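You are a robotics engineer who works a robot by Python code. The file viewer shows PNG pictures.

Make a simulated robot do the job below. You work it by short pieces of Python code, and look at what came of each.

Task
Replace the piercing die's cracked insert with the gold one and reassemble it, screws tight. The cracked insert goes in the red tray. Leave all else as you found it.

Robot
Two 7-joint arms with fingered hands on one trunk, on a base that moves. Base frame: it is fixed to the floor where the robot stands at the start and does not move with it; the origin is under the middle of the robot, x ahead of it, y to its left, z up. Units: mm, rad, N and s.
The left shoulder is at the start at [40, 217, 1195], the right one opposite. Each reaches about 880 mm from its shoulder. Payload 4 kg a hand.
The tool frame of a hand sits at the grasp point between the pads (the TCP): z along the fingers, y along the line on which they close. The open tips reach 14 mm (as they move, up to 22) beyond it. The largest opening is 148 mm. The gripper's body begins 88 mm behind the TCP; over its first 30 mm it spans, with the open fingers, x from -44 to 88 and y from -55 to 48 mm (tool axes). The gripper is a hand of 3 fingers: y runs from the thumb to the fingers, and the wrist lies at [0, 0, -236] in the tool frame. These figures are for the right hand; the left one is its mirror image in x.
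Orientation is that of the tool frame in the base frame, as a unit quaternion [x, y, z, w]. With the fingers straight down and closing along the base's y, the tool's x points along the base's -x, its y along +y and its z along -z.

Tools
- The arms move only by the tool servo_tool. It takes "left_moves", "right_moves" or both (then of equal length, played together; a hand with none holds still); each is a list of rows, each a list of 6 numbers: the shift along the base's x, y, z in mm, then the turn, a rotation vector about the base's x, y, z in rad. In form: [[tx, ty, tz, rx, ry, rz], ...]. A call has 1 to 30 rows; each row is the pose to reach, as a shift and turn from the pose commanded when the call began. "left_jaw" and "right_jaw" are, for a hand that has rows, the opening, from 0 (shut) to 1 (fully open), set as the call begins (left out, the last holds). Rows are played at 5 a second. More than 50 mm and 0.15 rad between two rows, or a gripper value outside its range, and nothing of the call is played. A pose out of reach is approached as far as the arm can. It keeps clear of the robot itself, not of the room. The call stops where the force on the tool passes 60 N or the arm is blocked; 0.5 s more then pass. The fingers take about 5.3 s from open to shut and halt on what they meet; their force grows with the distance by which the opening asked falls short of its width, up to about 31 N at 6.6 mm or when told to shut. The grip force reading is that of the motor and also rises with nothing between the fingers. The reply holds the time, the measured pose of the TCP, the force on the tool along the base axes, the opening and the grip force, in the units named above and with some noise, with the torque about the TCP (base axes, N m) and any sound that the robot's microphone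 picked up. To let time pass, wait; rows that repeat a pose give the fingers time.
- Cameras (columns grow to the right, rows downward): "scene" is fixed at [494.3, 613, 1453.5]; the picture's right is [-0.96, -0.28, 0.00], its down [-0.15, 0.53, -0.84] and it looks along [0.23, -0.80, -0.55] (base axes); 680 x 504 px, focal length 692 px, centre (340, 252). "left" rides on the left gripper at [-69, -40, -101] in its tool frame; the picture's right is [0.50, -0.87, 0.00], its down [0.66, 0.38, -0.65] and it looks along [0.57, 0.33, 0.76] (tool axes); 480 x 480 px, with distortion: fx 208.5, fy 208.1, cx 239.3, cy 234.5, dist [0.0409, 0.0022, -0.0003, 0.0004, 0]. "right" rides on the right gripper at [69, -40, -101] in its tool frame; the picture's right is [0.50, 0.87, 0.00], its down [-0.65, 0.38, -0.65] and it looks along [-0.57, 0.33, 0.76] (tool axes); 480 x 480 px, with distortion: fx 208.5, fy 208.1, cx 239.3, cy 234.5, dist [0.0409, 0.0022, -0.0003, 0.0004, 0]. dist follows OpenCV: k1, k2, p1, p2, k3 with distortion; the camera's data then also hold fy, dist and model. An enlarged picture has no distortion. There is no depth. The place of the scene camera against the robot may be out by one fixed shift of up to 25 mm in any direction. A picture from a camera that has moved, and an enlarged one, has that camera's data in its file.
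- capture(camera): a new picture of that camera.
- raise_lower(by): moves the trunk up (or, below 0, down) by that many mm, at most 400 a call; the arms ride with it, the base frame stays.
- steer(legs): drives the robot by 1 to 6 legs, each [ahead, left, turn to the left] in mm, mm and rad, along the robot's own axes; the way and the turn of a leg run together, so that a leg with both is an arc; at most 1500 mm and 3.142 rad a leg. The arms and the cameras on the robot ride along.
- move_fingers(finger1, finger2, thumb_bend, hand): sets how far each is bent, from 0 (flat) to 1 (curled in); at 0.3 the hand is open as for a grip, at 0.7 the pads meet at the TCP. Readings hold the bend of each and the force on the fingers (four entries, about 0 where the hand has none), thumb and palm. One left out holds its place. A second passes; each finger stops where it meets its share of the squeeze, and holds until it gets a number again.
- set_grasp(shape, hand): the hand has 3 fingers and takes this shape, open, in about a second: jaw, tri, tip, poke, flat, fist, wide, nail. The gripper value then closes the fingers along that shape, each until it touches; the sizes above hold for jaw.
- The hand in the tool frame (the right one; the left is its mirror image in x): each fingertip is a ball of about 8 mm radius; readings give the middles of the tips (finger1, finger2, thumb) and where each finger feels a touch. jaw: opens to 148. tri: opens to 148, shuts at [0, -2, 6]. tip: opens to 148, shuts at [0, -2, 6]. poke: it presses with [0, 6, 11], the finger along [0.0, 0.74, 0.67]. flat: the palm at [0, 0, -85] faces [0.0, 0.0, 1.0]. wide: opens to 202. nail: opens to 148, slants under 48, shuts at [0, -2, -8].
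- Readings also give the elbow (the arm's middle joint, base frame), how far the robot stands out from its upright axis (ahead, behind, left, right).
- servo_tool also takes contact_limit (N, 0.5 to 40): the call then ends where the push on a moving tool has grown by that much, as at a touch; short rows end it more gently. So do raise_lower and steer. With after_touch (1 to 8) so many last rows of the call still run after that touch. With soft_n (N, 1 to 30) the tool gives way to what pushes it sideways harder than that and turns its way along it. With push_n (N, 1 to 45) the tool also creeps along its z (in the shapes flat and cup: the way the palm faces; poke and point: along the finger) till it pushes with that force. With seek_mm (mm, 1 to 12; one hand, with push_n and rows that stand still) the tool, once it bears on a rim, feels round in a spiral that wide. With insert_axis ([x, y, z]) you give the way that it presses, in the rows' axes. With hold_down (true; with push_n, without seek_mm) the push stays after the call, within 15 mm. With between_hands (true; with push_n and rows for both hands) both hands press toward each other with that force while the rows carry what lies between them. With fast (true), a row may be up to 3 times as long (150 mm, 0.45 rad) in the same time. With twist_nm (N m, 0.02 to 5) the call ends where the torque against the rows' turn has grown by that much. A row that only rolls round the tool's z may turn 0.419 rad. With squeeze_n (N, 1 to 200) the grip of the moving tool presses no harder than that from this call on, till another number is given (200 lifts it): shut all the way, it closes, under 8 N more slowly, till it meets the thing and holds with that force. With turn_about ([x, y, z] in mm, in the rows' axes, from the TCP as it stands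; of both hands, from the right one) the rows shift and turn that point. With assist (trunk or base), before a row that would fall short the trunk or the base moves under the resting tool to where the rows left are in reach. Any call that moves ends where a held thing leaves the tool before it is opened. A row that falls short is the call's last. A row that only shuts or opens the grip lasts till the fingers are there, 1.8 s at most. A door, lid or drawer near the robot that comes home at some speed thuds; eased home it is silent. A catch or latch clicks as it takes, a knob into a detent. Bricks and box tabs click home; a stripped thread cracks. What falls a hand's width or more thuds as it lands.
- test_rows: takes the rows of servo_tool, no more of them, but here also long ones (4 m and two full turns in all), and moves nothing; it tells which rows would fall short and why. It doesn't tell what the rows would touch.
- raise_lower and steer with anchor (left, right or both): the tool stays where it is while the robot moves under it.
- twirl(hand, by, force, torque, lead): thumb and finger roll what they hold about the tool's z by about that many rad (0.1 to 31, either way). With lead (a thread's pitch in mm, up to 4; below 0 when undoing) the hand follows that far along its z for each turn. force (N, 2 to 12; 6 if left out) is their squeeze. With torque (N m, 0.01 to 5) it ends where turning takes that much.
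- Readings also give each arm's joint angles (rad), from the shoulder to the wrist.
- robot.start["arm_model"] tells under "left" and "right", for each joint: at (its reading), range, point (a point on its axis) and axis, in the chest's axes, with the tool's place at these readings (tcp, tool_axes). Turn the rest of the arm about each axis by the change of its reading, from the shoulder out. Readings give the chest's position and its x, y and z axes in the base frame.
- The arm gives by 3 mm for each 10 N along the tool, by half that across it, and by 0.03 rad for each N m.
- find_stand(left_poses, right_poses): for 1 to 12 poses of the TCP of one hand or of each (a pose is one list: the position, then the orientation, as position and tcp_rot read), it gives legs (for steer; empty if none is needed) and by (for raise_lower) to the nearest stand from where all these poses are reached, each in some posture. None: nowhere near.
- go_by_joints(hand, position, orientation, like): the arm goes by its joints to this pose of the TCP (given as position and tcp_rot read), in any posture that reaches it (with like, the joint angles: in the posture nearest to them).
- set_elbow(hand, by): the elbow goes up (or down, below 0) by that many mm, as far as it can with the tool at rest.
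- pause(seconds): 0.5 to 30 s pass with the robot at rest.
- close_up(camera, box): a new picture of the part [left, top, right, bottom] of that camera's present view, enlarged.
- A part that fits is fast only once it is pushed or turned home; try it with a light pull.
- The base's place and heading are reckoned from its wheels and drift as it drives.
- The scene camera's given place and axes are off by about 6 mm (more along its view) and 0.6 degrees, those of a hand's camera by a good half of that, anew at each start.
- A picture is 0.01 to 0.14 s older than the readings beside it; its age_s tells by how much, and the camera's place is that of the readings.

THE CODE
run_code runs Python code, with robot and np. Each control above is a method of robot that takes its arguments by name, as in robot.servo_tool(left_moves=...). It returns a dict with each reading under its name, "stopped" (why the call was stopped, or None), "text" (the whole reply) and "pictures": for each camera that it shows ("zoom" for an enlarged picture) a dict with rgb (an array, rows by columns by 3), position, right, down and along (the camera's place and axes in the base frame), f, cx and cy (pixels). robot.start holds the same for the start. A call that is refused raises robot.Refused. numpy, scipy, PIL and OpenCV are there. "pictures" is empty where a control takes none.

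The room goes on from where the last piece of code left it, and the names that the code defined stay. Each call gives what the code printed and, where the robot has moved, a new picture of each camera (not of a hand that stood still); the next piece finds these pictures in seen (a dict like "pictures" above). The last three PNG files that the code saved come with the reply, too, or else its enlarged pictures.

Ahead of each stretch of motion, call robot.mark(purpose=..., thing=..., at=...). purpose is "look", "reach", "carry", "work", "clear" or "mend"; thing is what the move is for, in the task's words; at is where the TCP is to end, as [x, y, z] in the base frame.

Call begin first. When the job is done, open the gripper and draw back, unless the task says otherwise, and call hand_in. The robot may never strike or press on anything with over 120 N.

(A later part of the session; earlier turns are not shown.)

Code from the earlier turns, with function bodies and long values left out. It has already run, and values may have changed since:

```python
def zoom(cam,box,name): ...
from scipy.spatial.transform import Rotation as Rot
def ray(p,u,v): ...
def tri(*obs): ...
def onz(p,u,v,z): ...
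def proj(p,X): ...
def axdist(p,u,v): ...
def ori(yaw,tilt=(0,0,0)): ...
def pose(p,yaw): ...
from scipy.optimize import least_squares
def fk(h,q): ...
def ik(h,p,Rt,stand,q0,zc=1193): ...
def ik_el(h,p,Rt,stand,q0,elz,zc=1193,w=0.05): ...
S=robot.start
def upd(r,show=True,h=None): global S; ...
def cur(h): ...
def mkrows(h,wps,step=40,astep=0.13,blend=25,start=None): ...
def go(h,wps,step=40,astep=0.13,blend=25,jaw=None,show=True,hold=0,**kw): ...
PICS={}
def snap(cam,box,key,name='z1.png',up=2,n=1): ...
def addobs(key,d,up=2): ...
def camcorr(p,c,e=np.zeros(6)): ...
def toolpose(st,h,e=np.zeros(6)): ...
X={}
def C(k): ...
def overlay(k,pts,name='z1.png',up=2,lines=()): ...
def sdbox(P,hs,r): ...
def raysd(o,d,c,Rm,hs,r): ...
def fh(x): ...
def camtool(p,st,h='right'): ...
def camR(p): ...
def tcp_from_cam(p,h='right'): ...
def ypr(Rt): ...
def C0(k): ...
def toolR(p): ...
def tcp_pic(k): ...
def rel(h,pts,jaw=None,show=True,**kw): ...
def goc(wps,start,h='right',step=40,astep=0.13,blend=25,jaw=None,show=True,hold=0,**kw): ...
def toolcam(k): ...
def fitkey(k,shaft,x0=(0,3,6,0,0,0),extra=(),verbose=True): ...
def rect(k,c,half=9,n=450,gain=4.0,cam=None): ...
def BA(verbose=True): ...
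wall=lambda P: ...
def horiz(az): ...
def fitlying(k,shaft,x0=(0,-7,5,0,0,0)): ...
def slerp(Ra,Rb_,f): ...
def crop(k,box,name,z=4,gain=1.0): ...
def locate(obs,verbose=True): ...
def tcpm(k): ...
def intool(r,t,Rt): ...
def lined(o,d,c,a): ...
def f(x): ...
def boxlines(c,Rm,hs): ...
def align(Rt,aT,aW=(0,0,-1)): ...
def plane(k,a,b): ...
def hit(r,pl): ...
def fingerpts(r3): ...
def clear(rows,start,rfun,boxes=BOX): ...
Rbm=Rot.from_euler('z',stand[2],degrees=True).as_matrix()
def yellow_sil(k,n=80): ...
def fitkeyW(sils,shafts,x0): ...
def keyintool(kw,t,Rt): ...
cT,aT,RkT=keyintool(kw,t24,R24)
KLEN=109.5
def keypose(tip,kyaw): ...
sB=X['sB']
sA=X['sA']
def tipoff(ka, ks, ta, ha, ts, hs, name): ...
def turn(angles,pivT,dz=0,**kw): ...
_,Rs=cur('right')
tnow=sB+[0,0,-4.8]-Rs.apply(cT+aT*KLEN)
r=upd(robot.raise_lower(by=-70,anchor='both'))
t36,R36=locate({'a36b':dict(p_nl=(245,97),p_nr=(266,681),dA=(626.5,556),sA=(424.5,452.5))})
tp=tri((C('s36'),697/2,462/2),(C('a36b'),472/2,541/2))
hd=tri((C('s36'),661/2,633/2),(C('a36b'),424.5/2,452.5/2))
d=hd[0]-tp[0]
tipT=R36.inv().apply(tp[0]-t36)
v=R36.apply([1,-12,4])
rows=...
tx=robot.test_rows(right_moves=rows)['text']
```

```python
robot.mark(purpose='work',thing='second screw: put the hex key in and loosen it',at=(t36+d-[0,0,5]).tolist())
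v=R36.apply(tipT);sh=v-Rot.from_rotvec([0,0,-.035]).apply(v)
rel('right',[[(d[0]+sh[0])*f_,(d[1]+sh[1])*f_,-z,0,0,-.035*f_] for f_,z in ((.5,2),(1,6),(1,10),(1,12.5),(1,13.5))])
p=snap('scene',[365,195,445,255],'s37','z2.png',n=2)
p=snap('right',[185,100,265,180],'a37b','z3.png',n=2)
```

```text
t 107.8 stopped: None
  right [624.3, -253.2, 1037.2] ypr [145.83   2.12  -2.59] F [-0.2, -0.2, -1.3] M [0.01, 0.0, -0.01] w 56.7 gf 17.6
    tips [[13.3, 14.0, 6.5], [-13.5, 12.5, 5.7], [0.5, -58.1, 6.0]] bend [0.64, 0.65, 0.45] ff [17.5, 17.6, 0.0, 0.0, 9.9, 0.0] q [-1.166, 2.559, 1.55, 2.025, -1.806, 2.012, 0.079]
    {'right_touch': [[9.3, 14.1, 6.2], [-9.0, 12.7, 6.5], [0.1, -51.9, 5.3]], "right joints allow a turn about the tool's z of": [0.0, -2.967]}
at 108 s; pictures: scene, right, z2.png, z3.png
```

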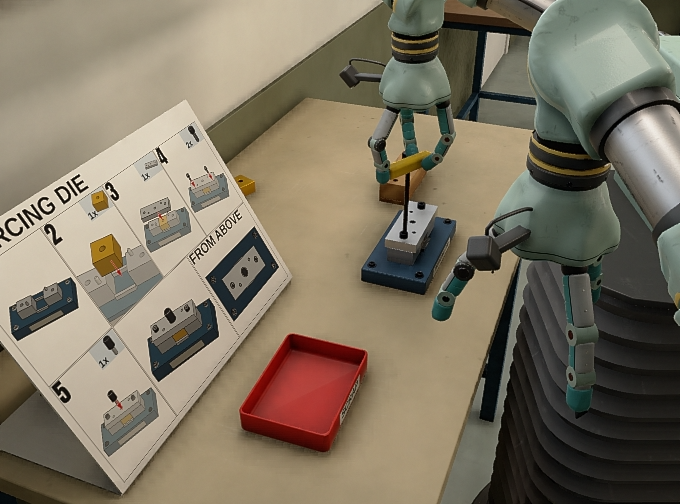

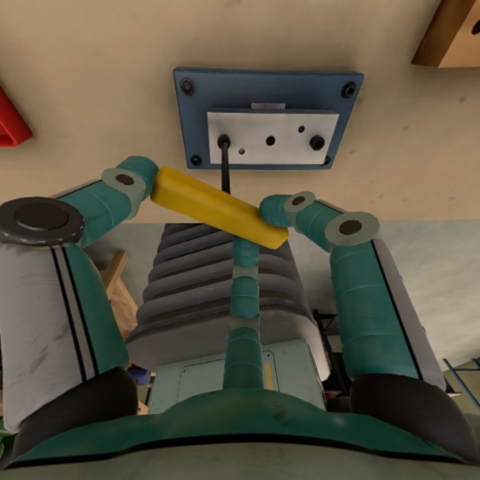

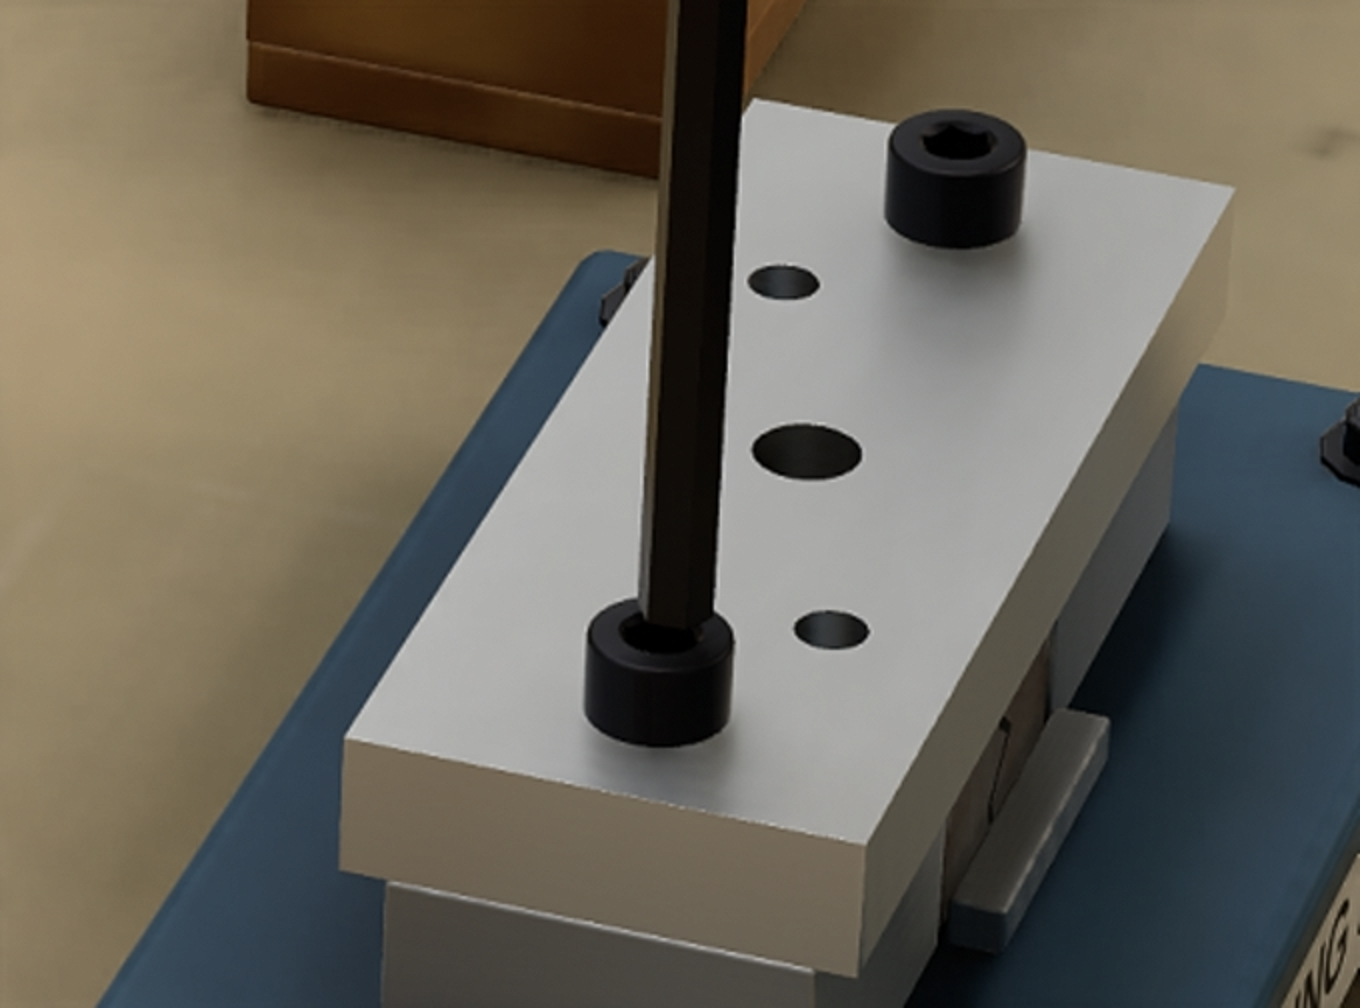

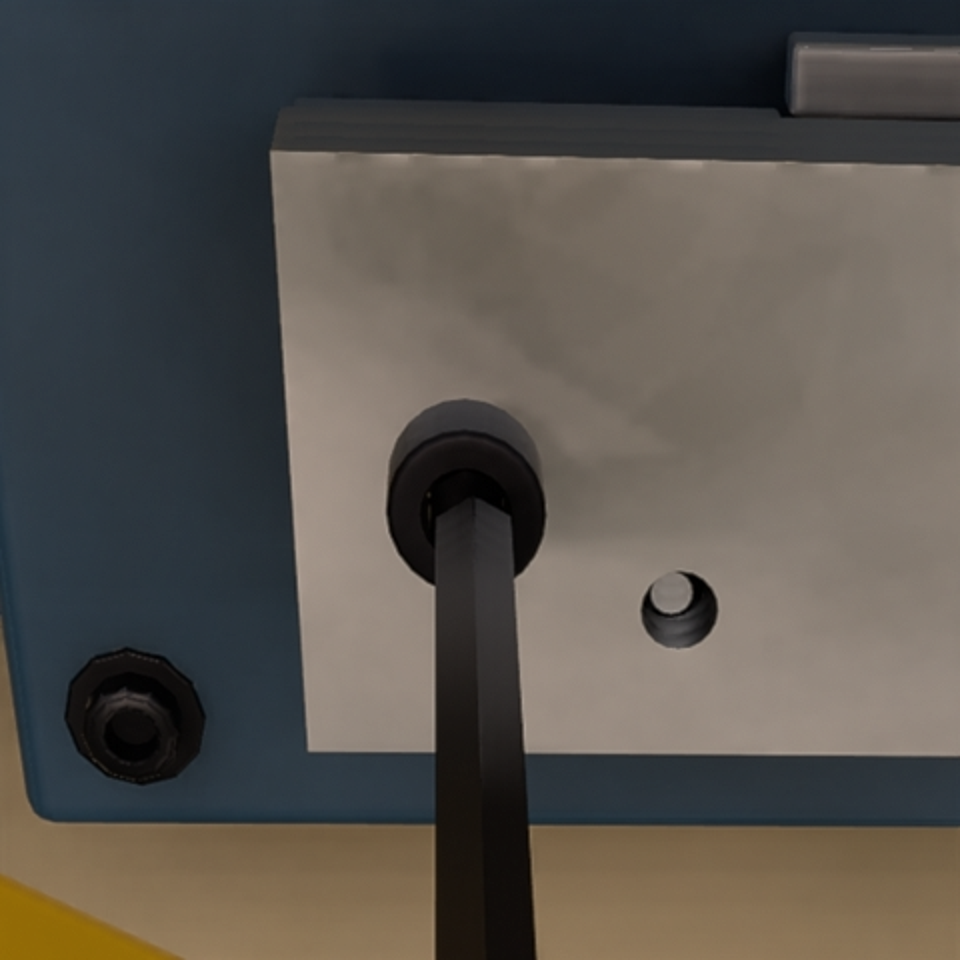

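```python
qa=np.array(S['right_joint angles']);pa,Ra,_=fk('right',qa)
def margin(dworld):
    pc=pa+Rbm.T@np.array(dworld,float)
    def f(q):
        a,b,_=fk('right',q);return np.r_[a-pc,200*Rot.from_matrix(b@Ra.T).as_rotvec(),100*(q[1]-2.55)]
    return least_squares(f,qa).x
for nm,dw in dict(none=(0,0,0),lower40=(0,0,40),lower80=(0,0,80),left15=(0,-15,0),left30=(0,-30,0),fwd15=(-15,0,0)).items():
    print(nm,margin(np.array(dw)+[1.5,0.5,-9]))
```

```text
none [-1.2   2.56  1.57  2.03 -1.84  2.03  0.08]
lower40 [-1.11  2.57  1.57  1.97 -1.78  2.08  0.01]
lower80 [-1.03  2.58  1.57  1.89 -1.74  2.15 -0.07]
left15 [-0.95  2.55  1.24  2.06 -1.58  1.7   0.11]
left30 [-0.83  2.55  1.07  2.09 -1.47  1.57  0.08]
fwd15 [-1.19  2.56  1.57  2.08 -1.81  2.    0.15]
at 108 s; pictures: none, as the robot has not moved
```

```python
r=upd(robot.steer(legs=[[6,19,0]],anchor='right'),h='right');print(r['robot x, y, heading'])
p=snap('scene',[365,195,445,255],'s38','z2.png',n=2)
p=snap('right',[185,100,265,180],'a38b','z3.png',n=2)
```

```text
t 109.0 stopped: None
  right [625.0, -255.2, 1036.2] ypr [145.82   2.08  -2.48] F [-0.1, 0.4, -0.5] M [0.02, 0.01, -0.03] w 56.7 gf 18.0
    tips [[13.3, 14.0, 6.5], [-13.5, 12.5, 5.7], [0.5, -58.1, 6.0]] bend [0.64, 0.65, 0.45] ff [17.4, 17.6, 0.1, 0.0, 9.9, 0.0] q [-1.15, 2.503, 1.534, 2.061, -1.799, 2.009, 0.056]
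    {'right_touch': [[9.0, 13.6, 6.4], [-9.0, 12.0, 6.0], [-0.3, -51.6, 5.4]]}
[213.8, -218.3, 0.273]
at 109 s; pictures: scene, left, z2.png, z3.png
```

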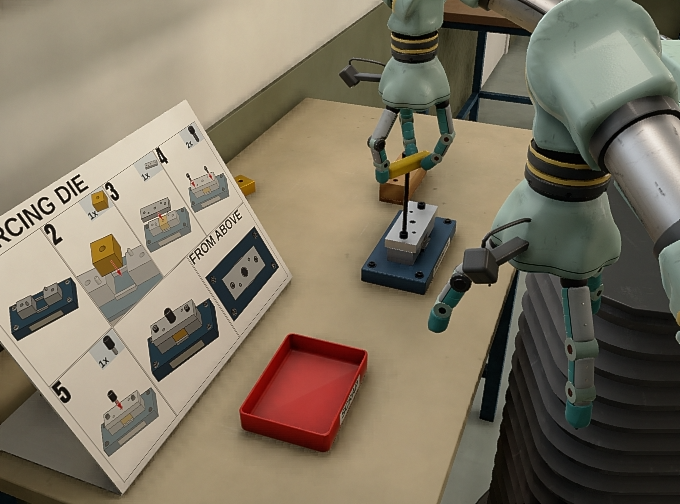

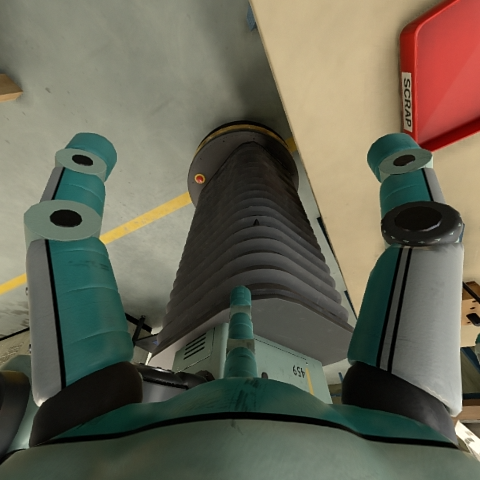

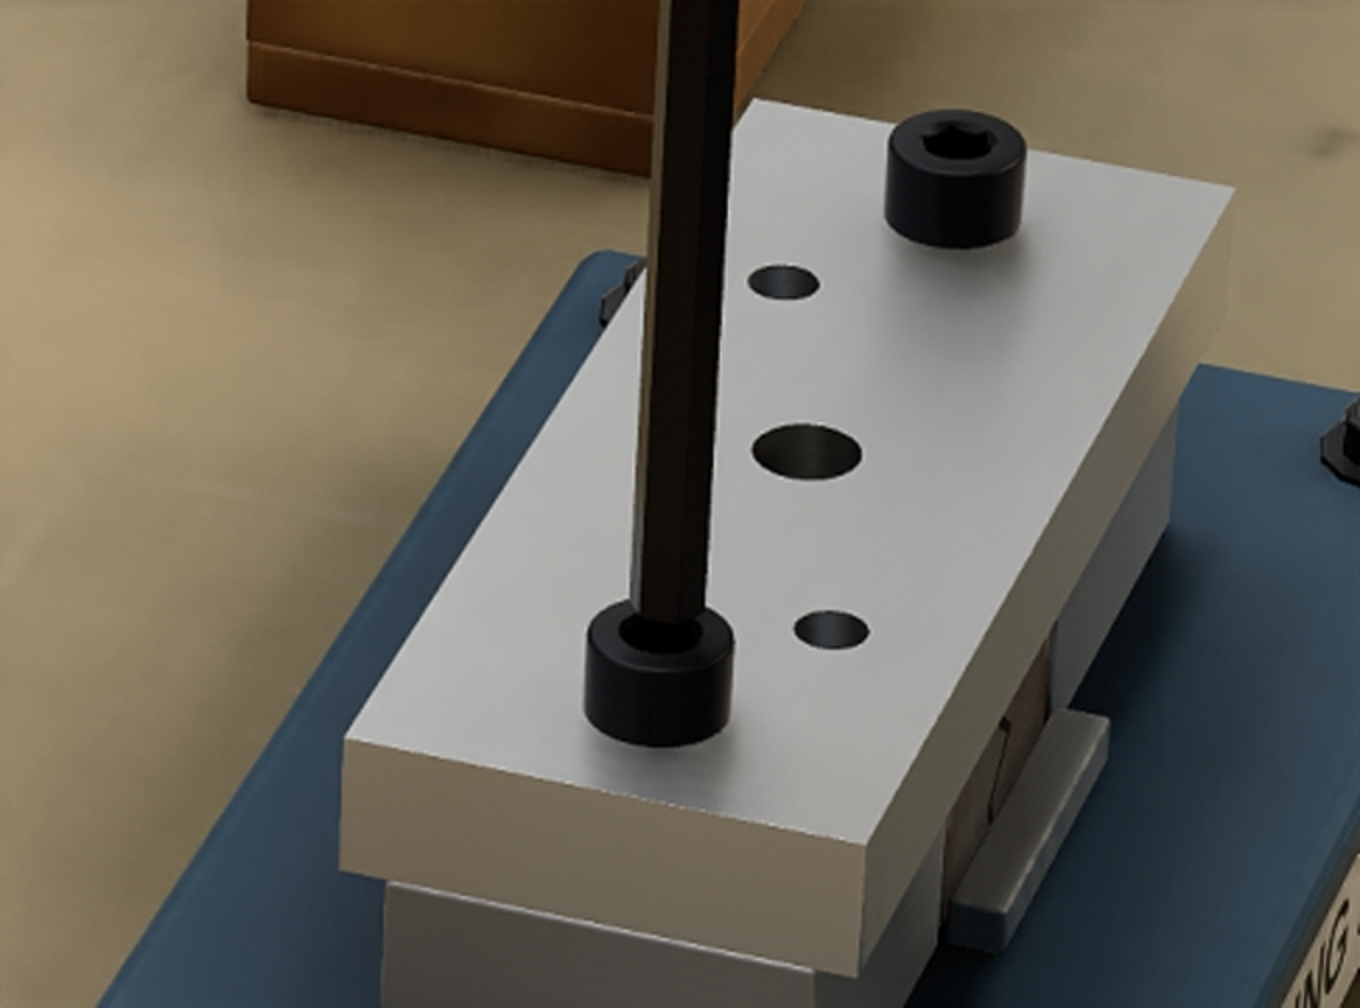

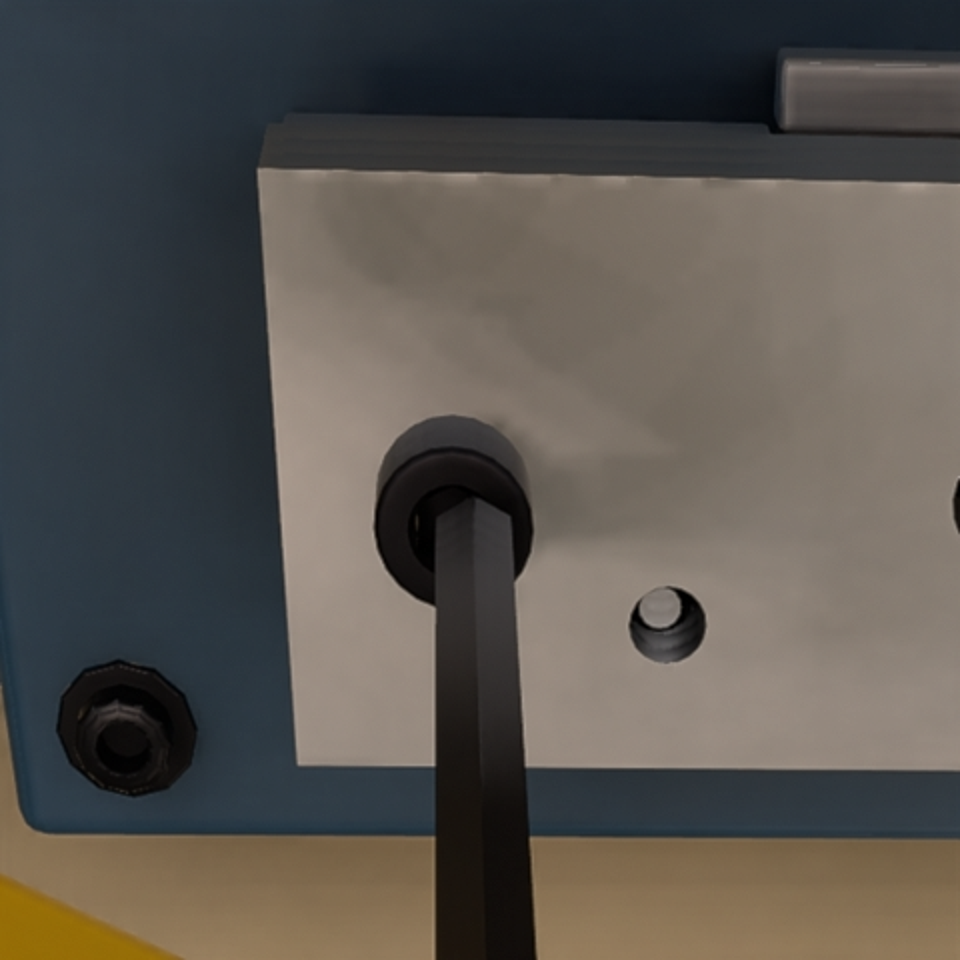

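```python
d=tipoff('a38b','s38',(474.5,541),(454.5,528),(668,604),(661,633),'sA')
rel('right',[[d[0]*.6,d[1]*.6,-.3],[d[0],d[1],-1.0]])
p=snap('scene',[365,195,445,255],'s39','z2.png',n=2)
p=snap('right',[185,100,265,180],'a39b','z3.png',n=2)
```

```text
offset [ 0.33  1.59 -2.18] res px [ 0.53  1.05 -1.34  0.4 ]
t 109.9 stopped: None
  right [625.3, -251.8, 1037.1] ypr [145.72   2.12  -2.59] F [-0.5, -0.5, 0.4] M [-0.01, 0.01, -0.02] w 56.7 gf 17.9
    tips [[13.3, 14.0, 6.5], [-13.5, 12.5, 5.7], [0.5, -58.1, 6.0]] bend [0.64, 0.65, 0.45] ff [17.5, 17.6, 0.0, 0.0, 9.9, 0.0] q [-1.108, 2.51, 1.475, 2.058, -1.756, 1.95, 0.07]
    {'right_touch': [[9.2, 14.0, 6.0], [-9.0, 12.1, 6.0], [0.1, -51.9, 5.4]], "right joints allow a turn about the tool's z of": [2.967, -2.967]}
at 110 s; pictures: scene, right, z2.png, z3.png
```

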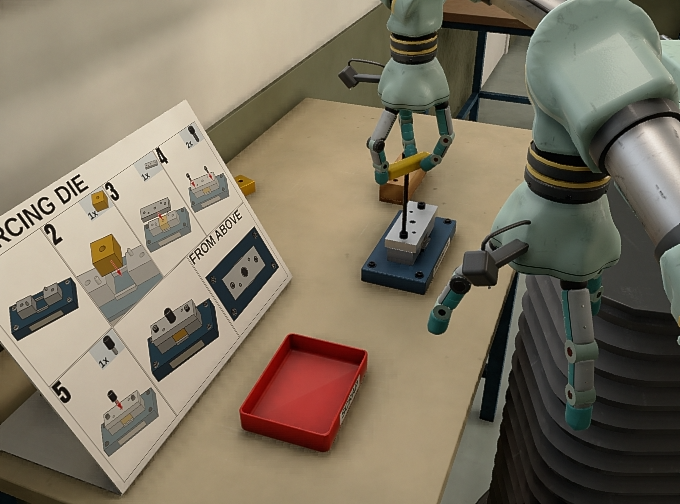

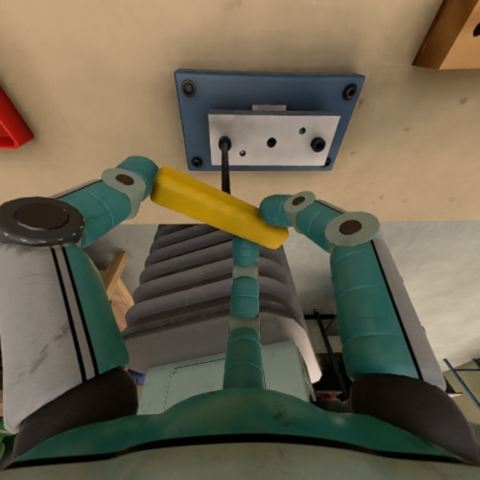

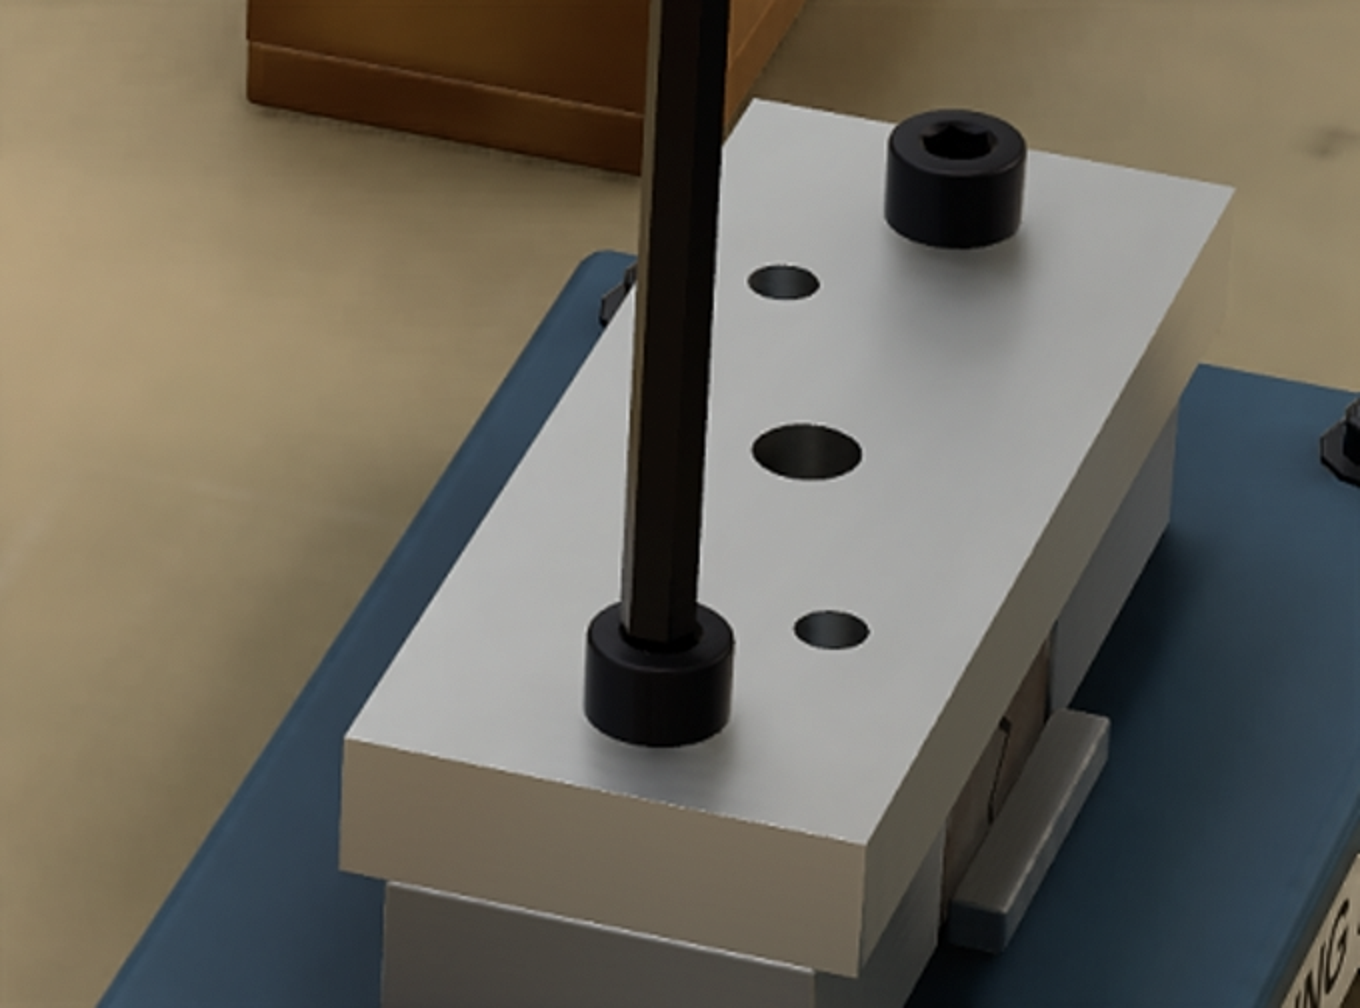

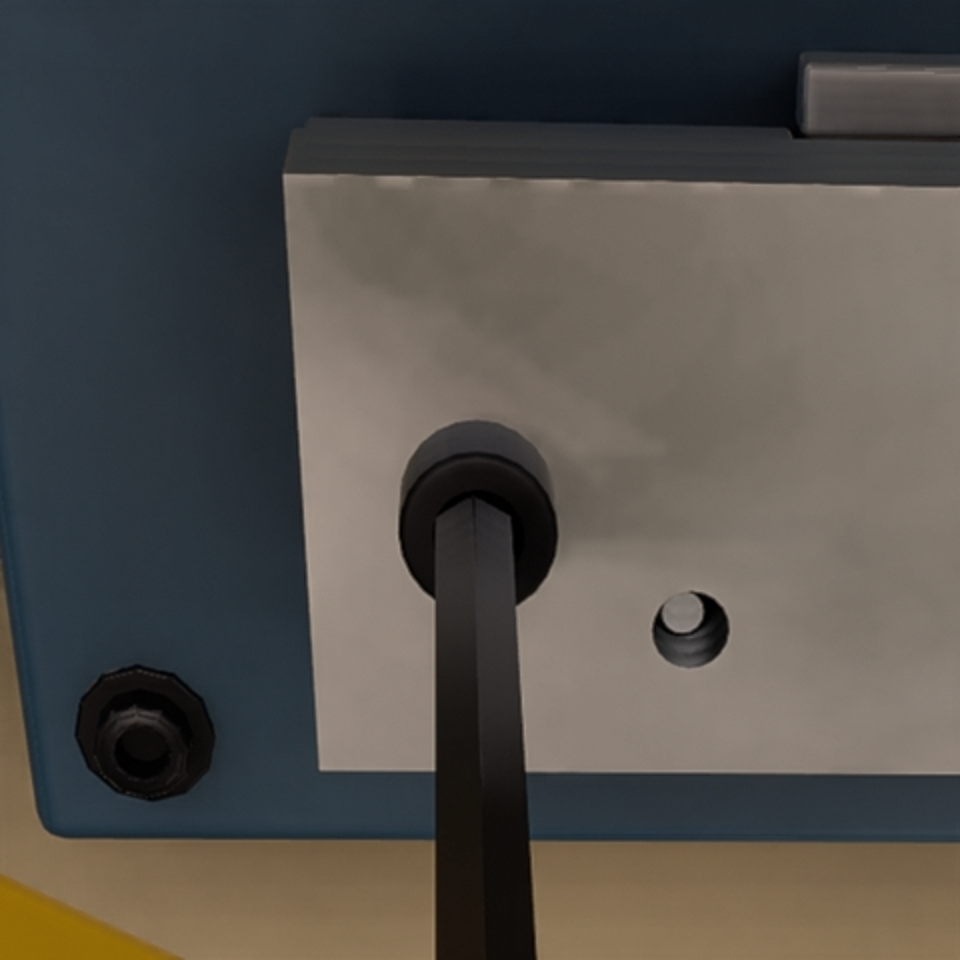

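```python
z0=S['right_position'][2]
rel('right',[[-0.1,-0.25,-z] for z in (1,2,3,4,5,6,7,8,9)],contact_limit=4)
if z0-S['right_position'][2]>4.5:
    for i in range(5):
        r=turn([0.025,0.05],np.array([1,-11,4.]),show=False)
        print(ypr(cur('right')[1]),r['right_moment'],r['right_force'],r['right_fingertips'][2],r['right_finger forces'],r.get('heard'))
p=snap('scene',[365,195,445,255],'s40','z2.png',n=2)
```

```text
t 112.3 stopped: stopped in row 9 (right hand): the force on the tool changed by as much as was asked; the commanded pose now lies on the row's line, as far along as the tool got
  right [625.7, -252.1, 1031.4] ypr [145.72   2.26  -2.66] F [0.6, 0.3, 0.7] M [-0.02, 0.07, 0.02] w 56.6 gf 18.1
    tips [[13.3, 14.0, 6.5], [-13.5, 12.5, 5.7], [0.5, -58.1, 6.0]] bend [0.64, 0.65, 0.45] ff [17.8, 18.1, 0.0, 0.0, 9.9, 0.0] q [-0.993, 2.527, 1.306, 2.065, -1.634, 1.777, 0.099]
    {'right_touch': [[9.1, 13.8, 6.4], [-8.6, 12.2, 6.3], [0.3, -51.6, 5.8]], "right joints allow a turn about the tool's z of": [2.793, -2.967], 'stopped in row 9 (right hand)': "the force on the tool changed by as much as was asked; the commanded pose now lies on the row's line, as far along as the tool got"}
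[148.58   2.08  -2.75] [0.05, -0.01, -0.04] [0.4, -0.4, 1.2] [0.5, -58.1, 6.0] [17.7, 18.0, 0.0, 0.0, 10.1, 0.0] None
[151.3    1.68  -2.88] [0.02, 0.01, 0.0] [-0.7, -0.3, 2.8] [0.5, -58.1, 6.0] [17.8, 18.1, 0.0, 0.0, 10.0, 0.0] None
[154.38   1.58  -2.81] [0.0, 0.02, -0.04] [-0.1, 1.5, 2.7] [0.5, -58.1, 6.0] [17.6, 18.4, 0.1, 0.0, 10.0, 0.0] None
[156.95   1.43  -2.99] [-0.01, 0.03, -0.03] [0.0, 0.8, 2.2] [0.5, -58.1, 6.0] [17.6, 18.3, 0.0, 0.0, 9.9, 0.0] None
[160.09   1.23  -3.04] [0.01, -0.01, -0.04] [0.5, 0.4, 2.6] [0.5, -58.1, 6.0] [17.6, 18.3, 0.0, 0.0, 10.0, 0.0] None
at 116 s; pictures: scene, right, z2.png
```

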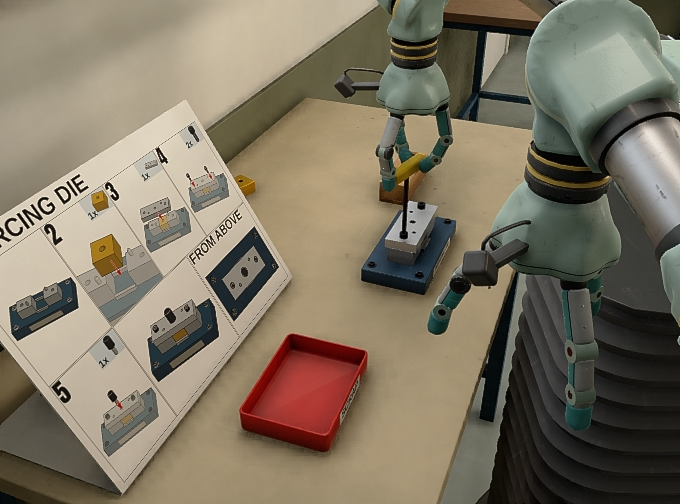

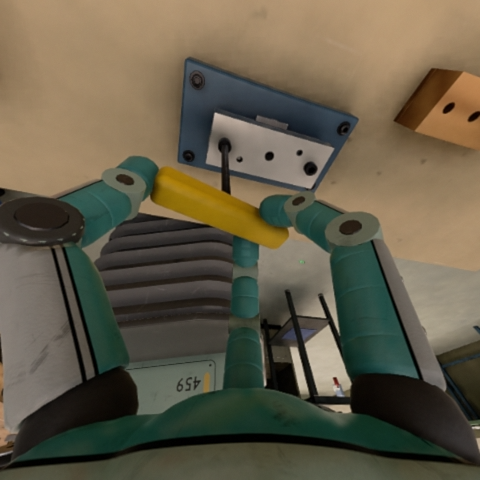

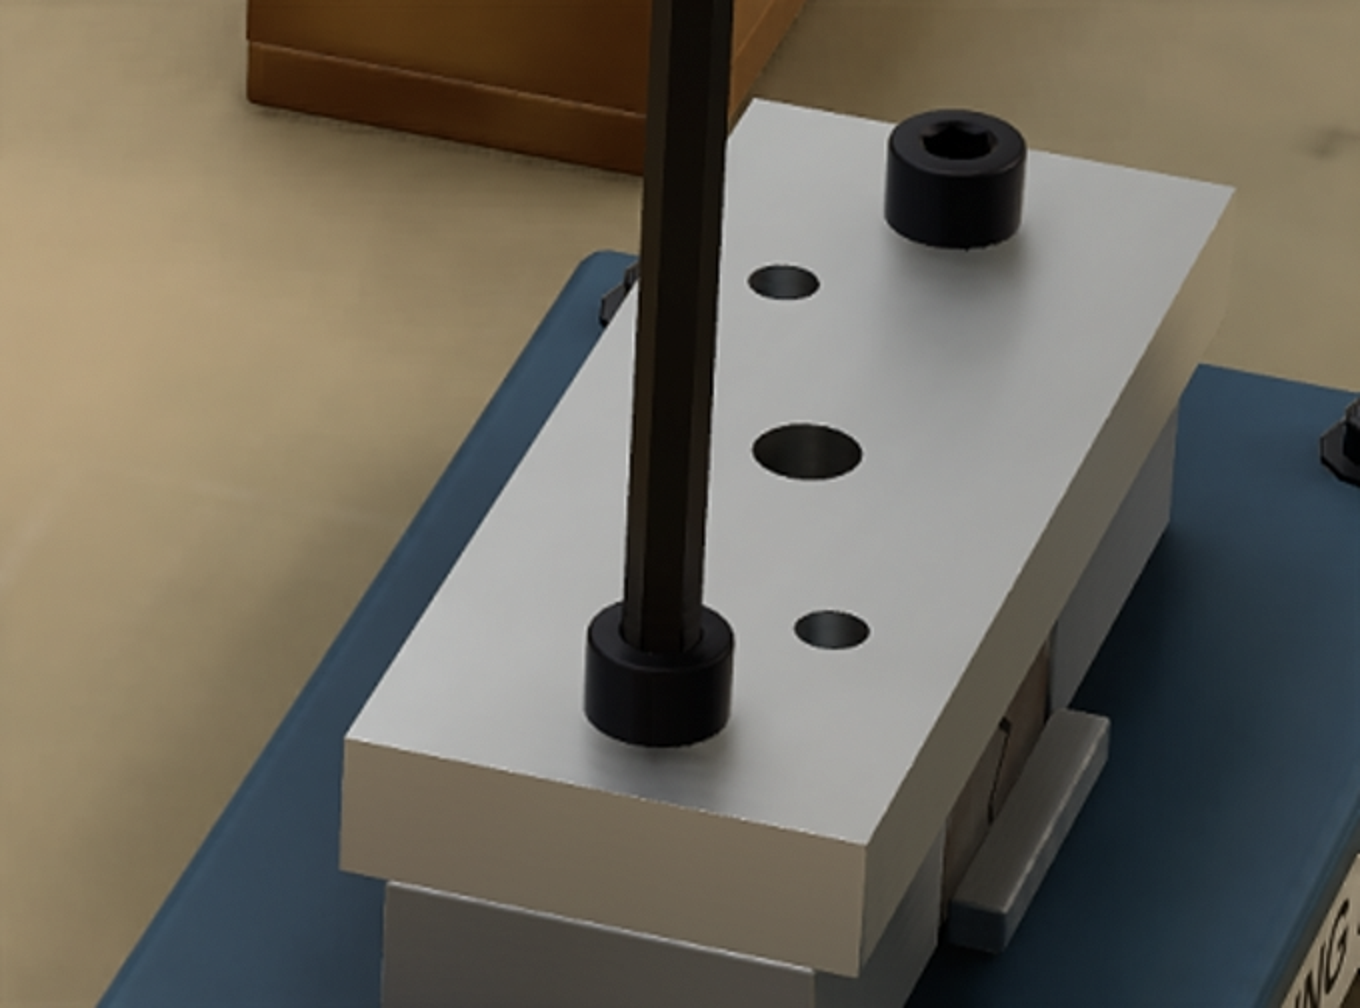

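```python
ang=np.r_[0.06,0.14,0.24,np.arange(0.36,2.5,0.14)]
turn(ang,np.array([1,-11,4.]),twist_nm=0.12)
p=snap('scene',[365,195,445,255],'s41','z2.png',n=2)
for k in ('s39','s40','s41'):
    g=PICS[k]['rgb'].astype(float).mean(-1);print(k,g[364:378,326:334].mean(1).round())
```

```text
t 120.2 stopped: None
  right [642.1, -240.0, 1030.4] ypr [-59.1   -2.74   1.35] F [-2.3, -0.4, 0.8] M [-0.08, 0.21, -0.02] w 57.0 gf 17.6
    tips [[13.3, 14.0, 6.5], [-13.5, 12.5, 5.7], [0.5, -58.1, 6.0]] bend [0.64, 0.65, 0.45] ff [17.5, 17.5, 0.0, 0.0, 11.3, 0.1] q [-0.941, 2.531, 1.241, 2.08, -1.635, 1.628, -2.548]
    {'right_touch': [[9.2, 14.1, 5.7], [-9.6, 11.5, 5.7], [0.6, -53.1, 5.8]], "right joints allow a turn about the tool's z of": [5.585, -0.349]}
s39 [ 7.  8.  8.  8.  8.  8.  8.  7.  0. 21. 64. 68. 68. 71.]
s40 [ 8.  8.  8.  8.  7.  8.  7.  7.  1. 18. 50. 52. 52. 53.]
s41 [ 8.  8.  8.  8.  7.  6.  7. 13. 36. 51. 44. 45. 47. 50.]
at 120 s; pictures: scene, right, z2.png
```

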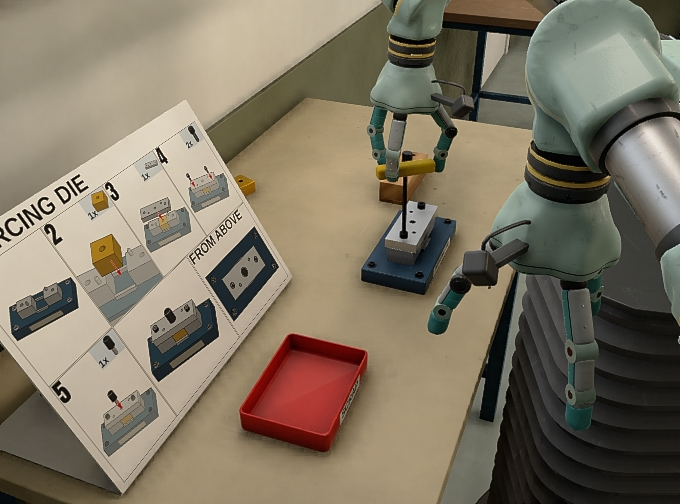

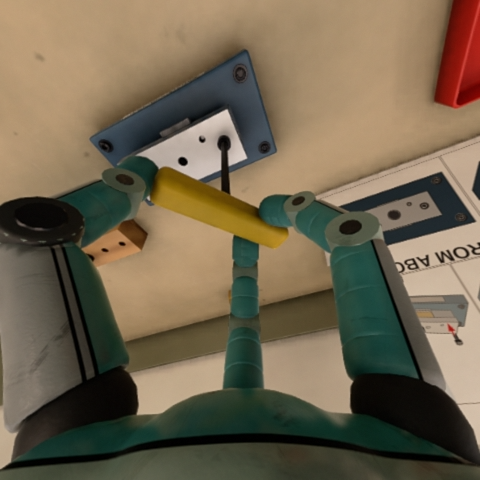

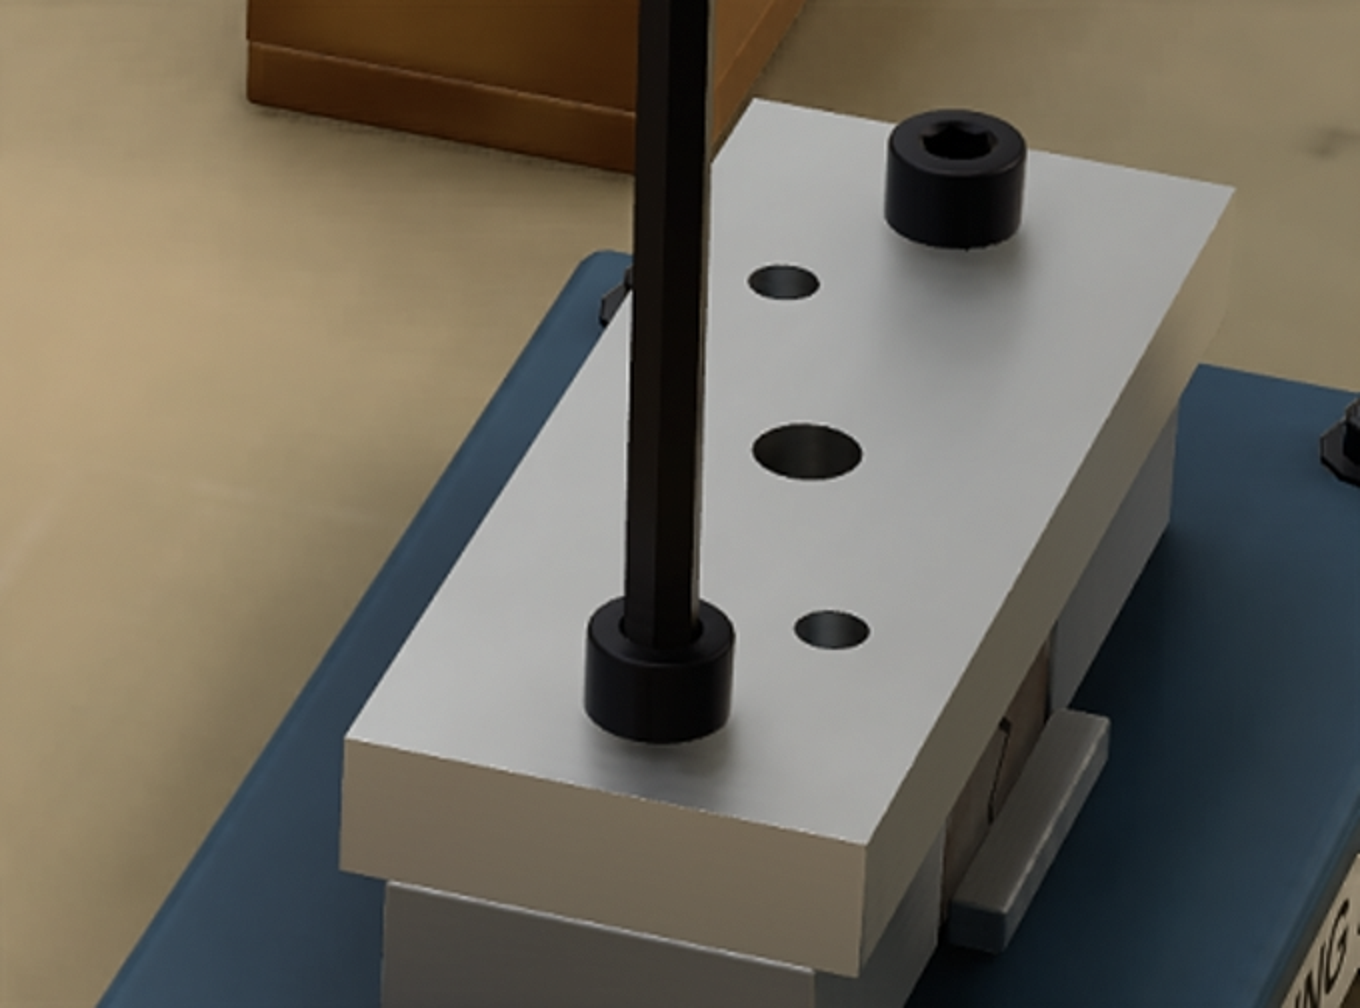

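```python
def unwrap_rows(h,wps,start,**k):
    # like mkrows, for turns past half a turn
    p0,Rs=start;prev=np.zeros(3);out=[]
    class RV:
        def __init__(s,v):s.v=v
        def __mul__(s,o):return s
        def as_rotvec(s):return s.v
    for p,Rt in wps:
        v=(Rt*Rs.inv()).as_rotvec();n=np.linalg.norm(v)
        if n>1e-3:
            w=v/n*(n-2*np.pi)
            if np.linalg.norm(w-prev)<np.linalg.norm(v-prev):v=w
        prev=v;out.append((p,RV(v)))
    return mkrows(h,out,start=start,**k)
def keypose(tip,kyaw):
    Rt=Rot.from_euler('z',kyaw,degrees=True)*RkT.inv();return np.array(tip,float)-Rt.apply(tipT),Rt
robot.mark(purpose='carry',thing='hex key, back to its hole in the block',at=keypose(X['h4']-[0,0,32],-6)[0].tolist())
rel('right',[[-1.2,-.4,1],[-1.5,-.5,4],[-1.5,-.5,9]],show=False)
_,Rs=cur('right');tnow=sA+[0,0,4]-Rs.apply(tipT)
rows=unwrap_rows('right',[(tnow+[0,0,16],Rs),keypose((630,-400,942),100),keypose((652,-570,935),0),keypose(X['h4']+[0,0,35],-6),keypose(X['h4']+[0,0,5],-6)],(tnow,Rs),step=25,astep=.148,blend=10)
print(len(rows))
tx=robot.test_rows(right_moves=rows[1::2])['text'];print(tx)
def playlong(h,rows,**kw):
    while rows:
        part,rest=rows[:30],rows[30:];r=rel(h,part,show=not rest,**kw);kw.pop('jaw',None)
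        if r['stopped'] or any('out of reach' in k for k in r):print('STOP',r['text'][-300:]);return r
        b=np.array(part[-1]);rows=[list(np.array(w[:3])-b[:3])+list((Rot.from_rotvec(w[3:])*Rot.from_rotvec(b[3:]).inv()).as_rotvec()) for w in rest]
    return r
if tx.startswith('every'):
    playlong('right',rows)
    p=snap('scene',[375,125,455,185],'s42','z2.png',n=2)
    p=snap('right',[170,85,280,195],'a42b','z3.png',n=2)
```

```text
29
every row is in reach
right fingertips at the last pose, as now bent (base frame): [[650.0, -587.0, 1012.0], [655.0, -561.0, 1012.0], [723.0, -581.0, 1008.0]]
t 127.7 stopped: None
  right [667.8, -577.1, 1010.1] ypr [84.38  3.3   0.57] F [0.0, 0.0, -1.5] M [-0.01, 0.01, -0.02] w 57.0 gf 18.2
    tips [[13.3, 14.0, 6.5], [-13.5, 12.5, 5.7], [0.5, -58.1, 6.0]] bend [0.64, 0.65, 0.45] ff [17.5, 17.7, 0.0, 0.0, 10.2, 0.1] q [-0.557, 1.717, 0.841, 1.937, -2.14, 2.292, 0.03]
    {'right_touch': [[8.9, 14.6, 5.8], [-9.1, 12.3, 6.6], [-0.4, -52.7, 5.8]], "right joints allow a turn about the tool's z of": [2.967, -3.142]}
at 128 s; pictures: scene, right, z2.png, z3.png
```

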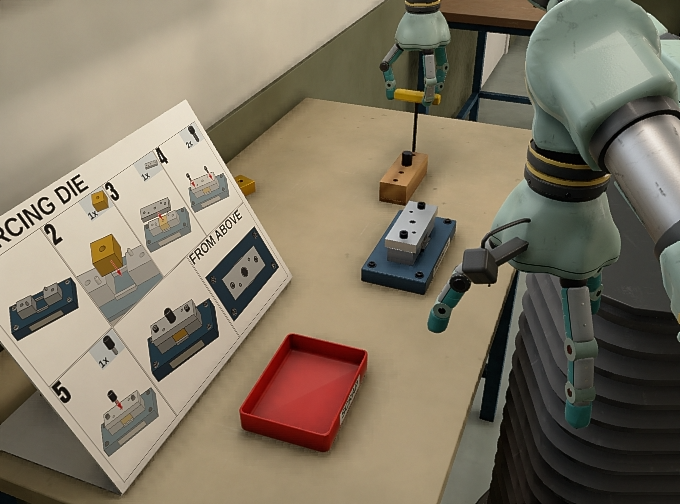

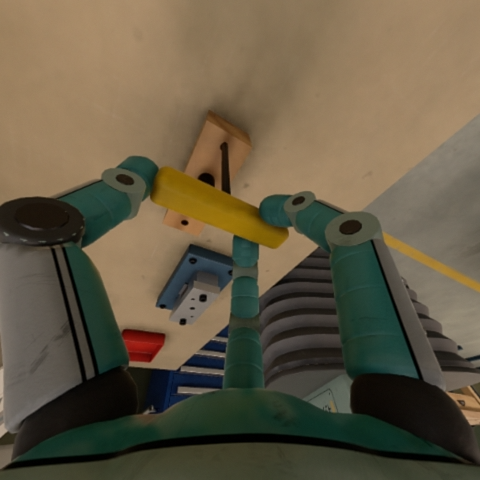

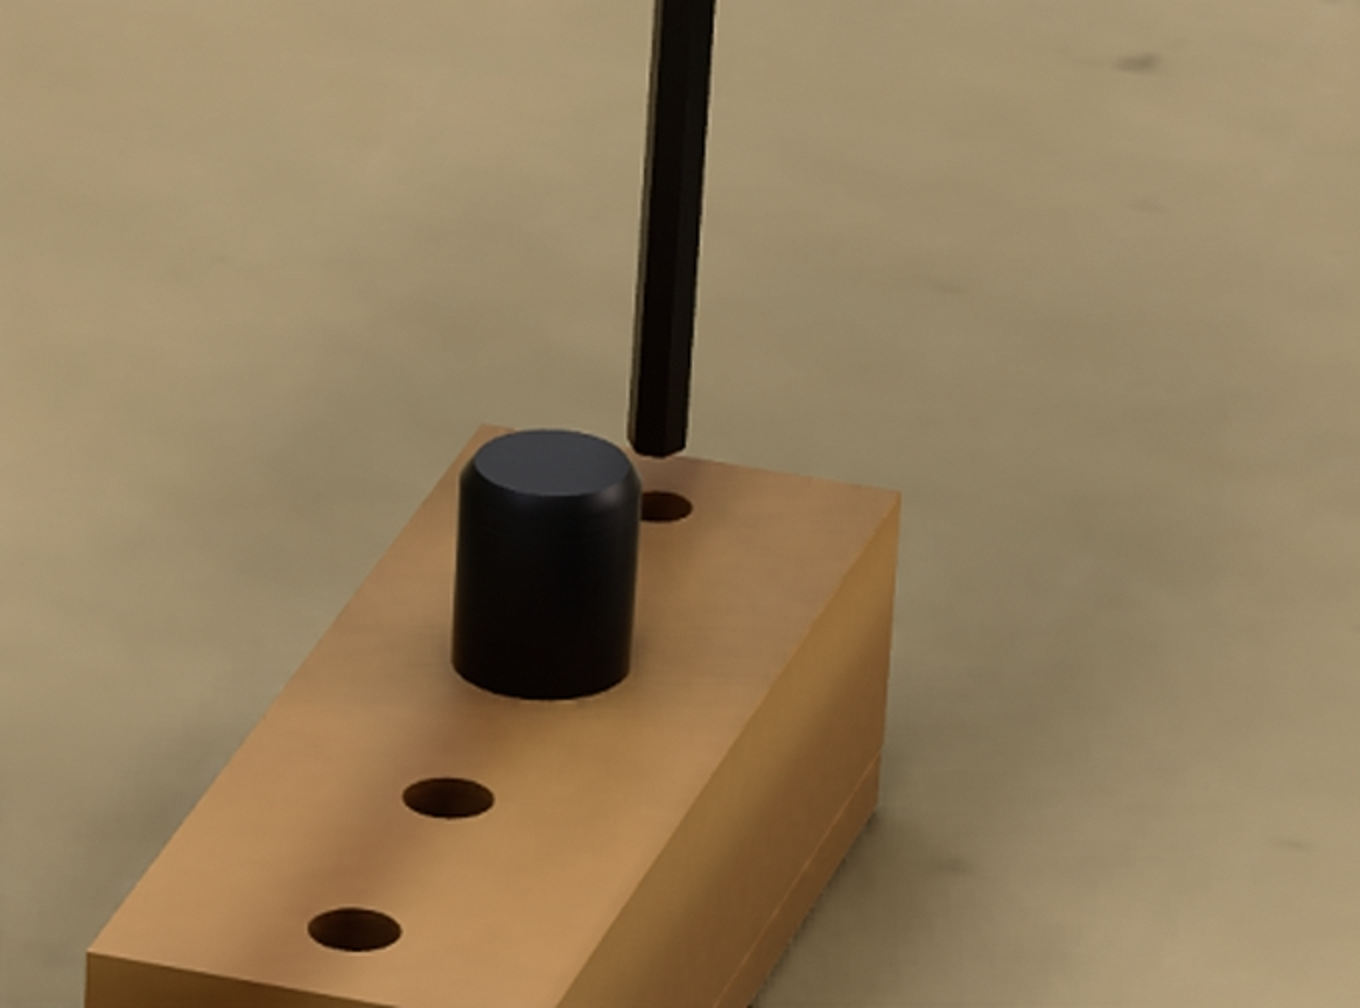

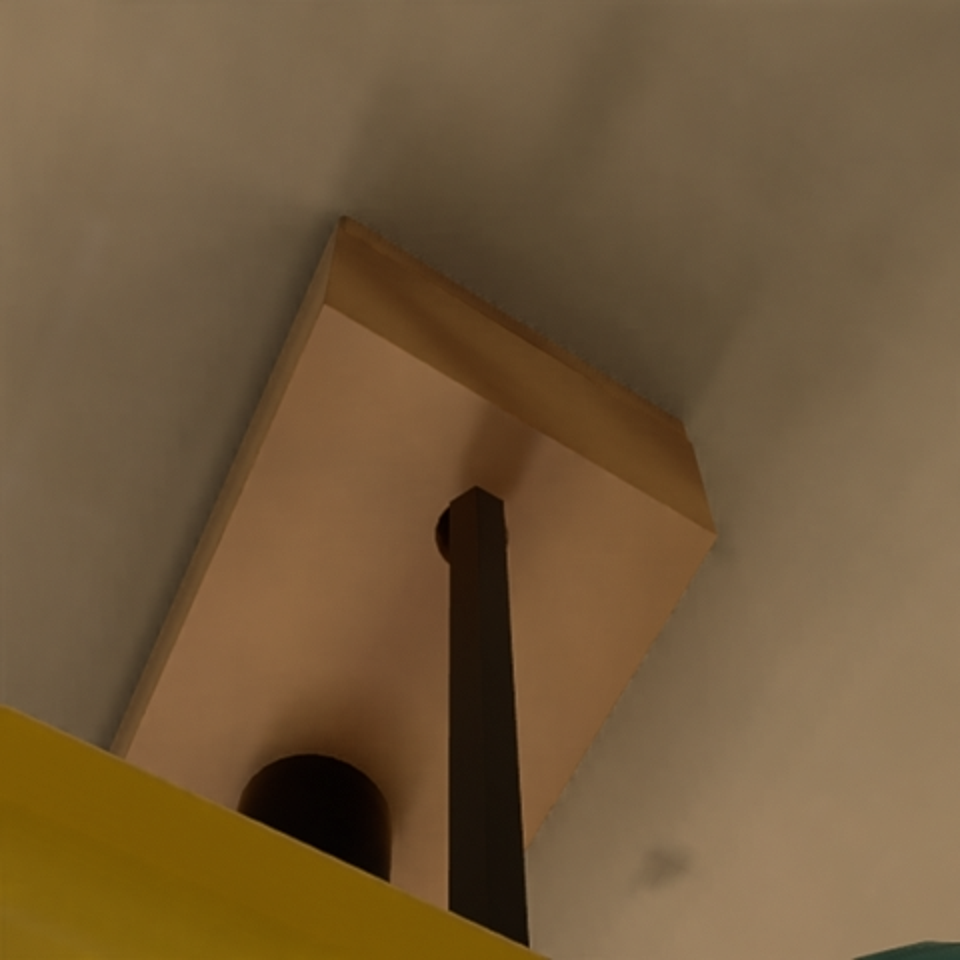

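```python
t42,R42=locate({'a42b':dict(k_fl=(324,303),k_fr=(718,537),h4=(472,537))})
d=tipoff('a42b','s42',(476.5,516),(472,537),(657,443),(655,507),'h4')
print(X['h4']-(t42+R42.apply(tipT)))
rel('right',[[d[0]*.5,d[1]*.5,-.5],[d[0],d[1],-1]]+[[d[0],d[1],d[2]-z] for z in (-2,0,2,5,9,14,19,24,28,31,33,35)],contact_limit=3)
p=snap('scene',[355,75,475,195],'s43','z2.png',n=2)
```

```text
loc e [ 0.07 -1.64 -0.62 -0.03 -0.01  0.04] max res 0.7
offset [-1.07  4.47 -5.82] res px [-1.14 -0.21  1.15 -0.02]
[-1.18  3.31 -4.89]
t 131.0 stopped: stopped in row 14 (right hand): the force on the tool changed by as much as was asked; the commanded pose now lies on the row's line, as far along as the tool got
  right [666.0, -572.2, 972.4] ypr [84.38  3.3   0.57] F [0.3, 0.2, -0.4] M [-0.02, -0.01, -0.02] w 57.0 gf 18.1
    tips [[13.3, 14.0, 6.5], [-13.5, 12.5, 5.7], [0.5, -58.1, 6.0]] bend [0.64, 0.65, 0.45] ff [17.4, 17.6, 0.0, 0.1, 10.3, 0.1] q [-0.623, 1.688, 0.815, 1.99, -2.11, 2.155, 0.134]
    {'right_touch': [[8.7, 14.2, 6.0], [-8.4, 11.8, 5.6], [-0.1, -51.9, 7.1]], "right joints allow a turn about the tool's z of": [2.793, -3.142], 'stopped in row 14 (right hand)': "the force on the tool changed by as much as was asked; the commanded pose now lies on the row's line, as far along as the tool got"}
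at 131 s; pictures: scene, right, z2.png
```

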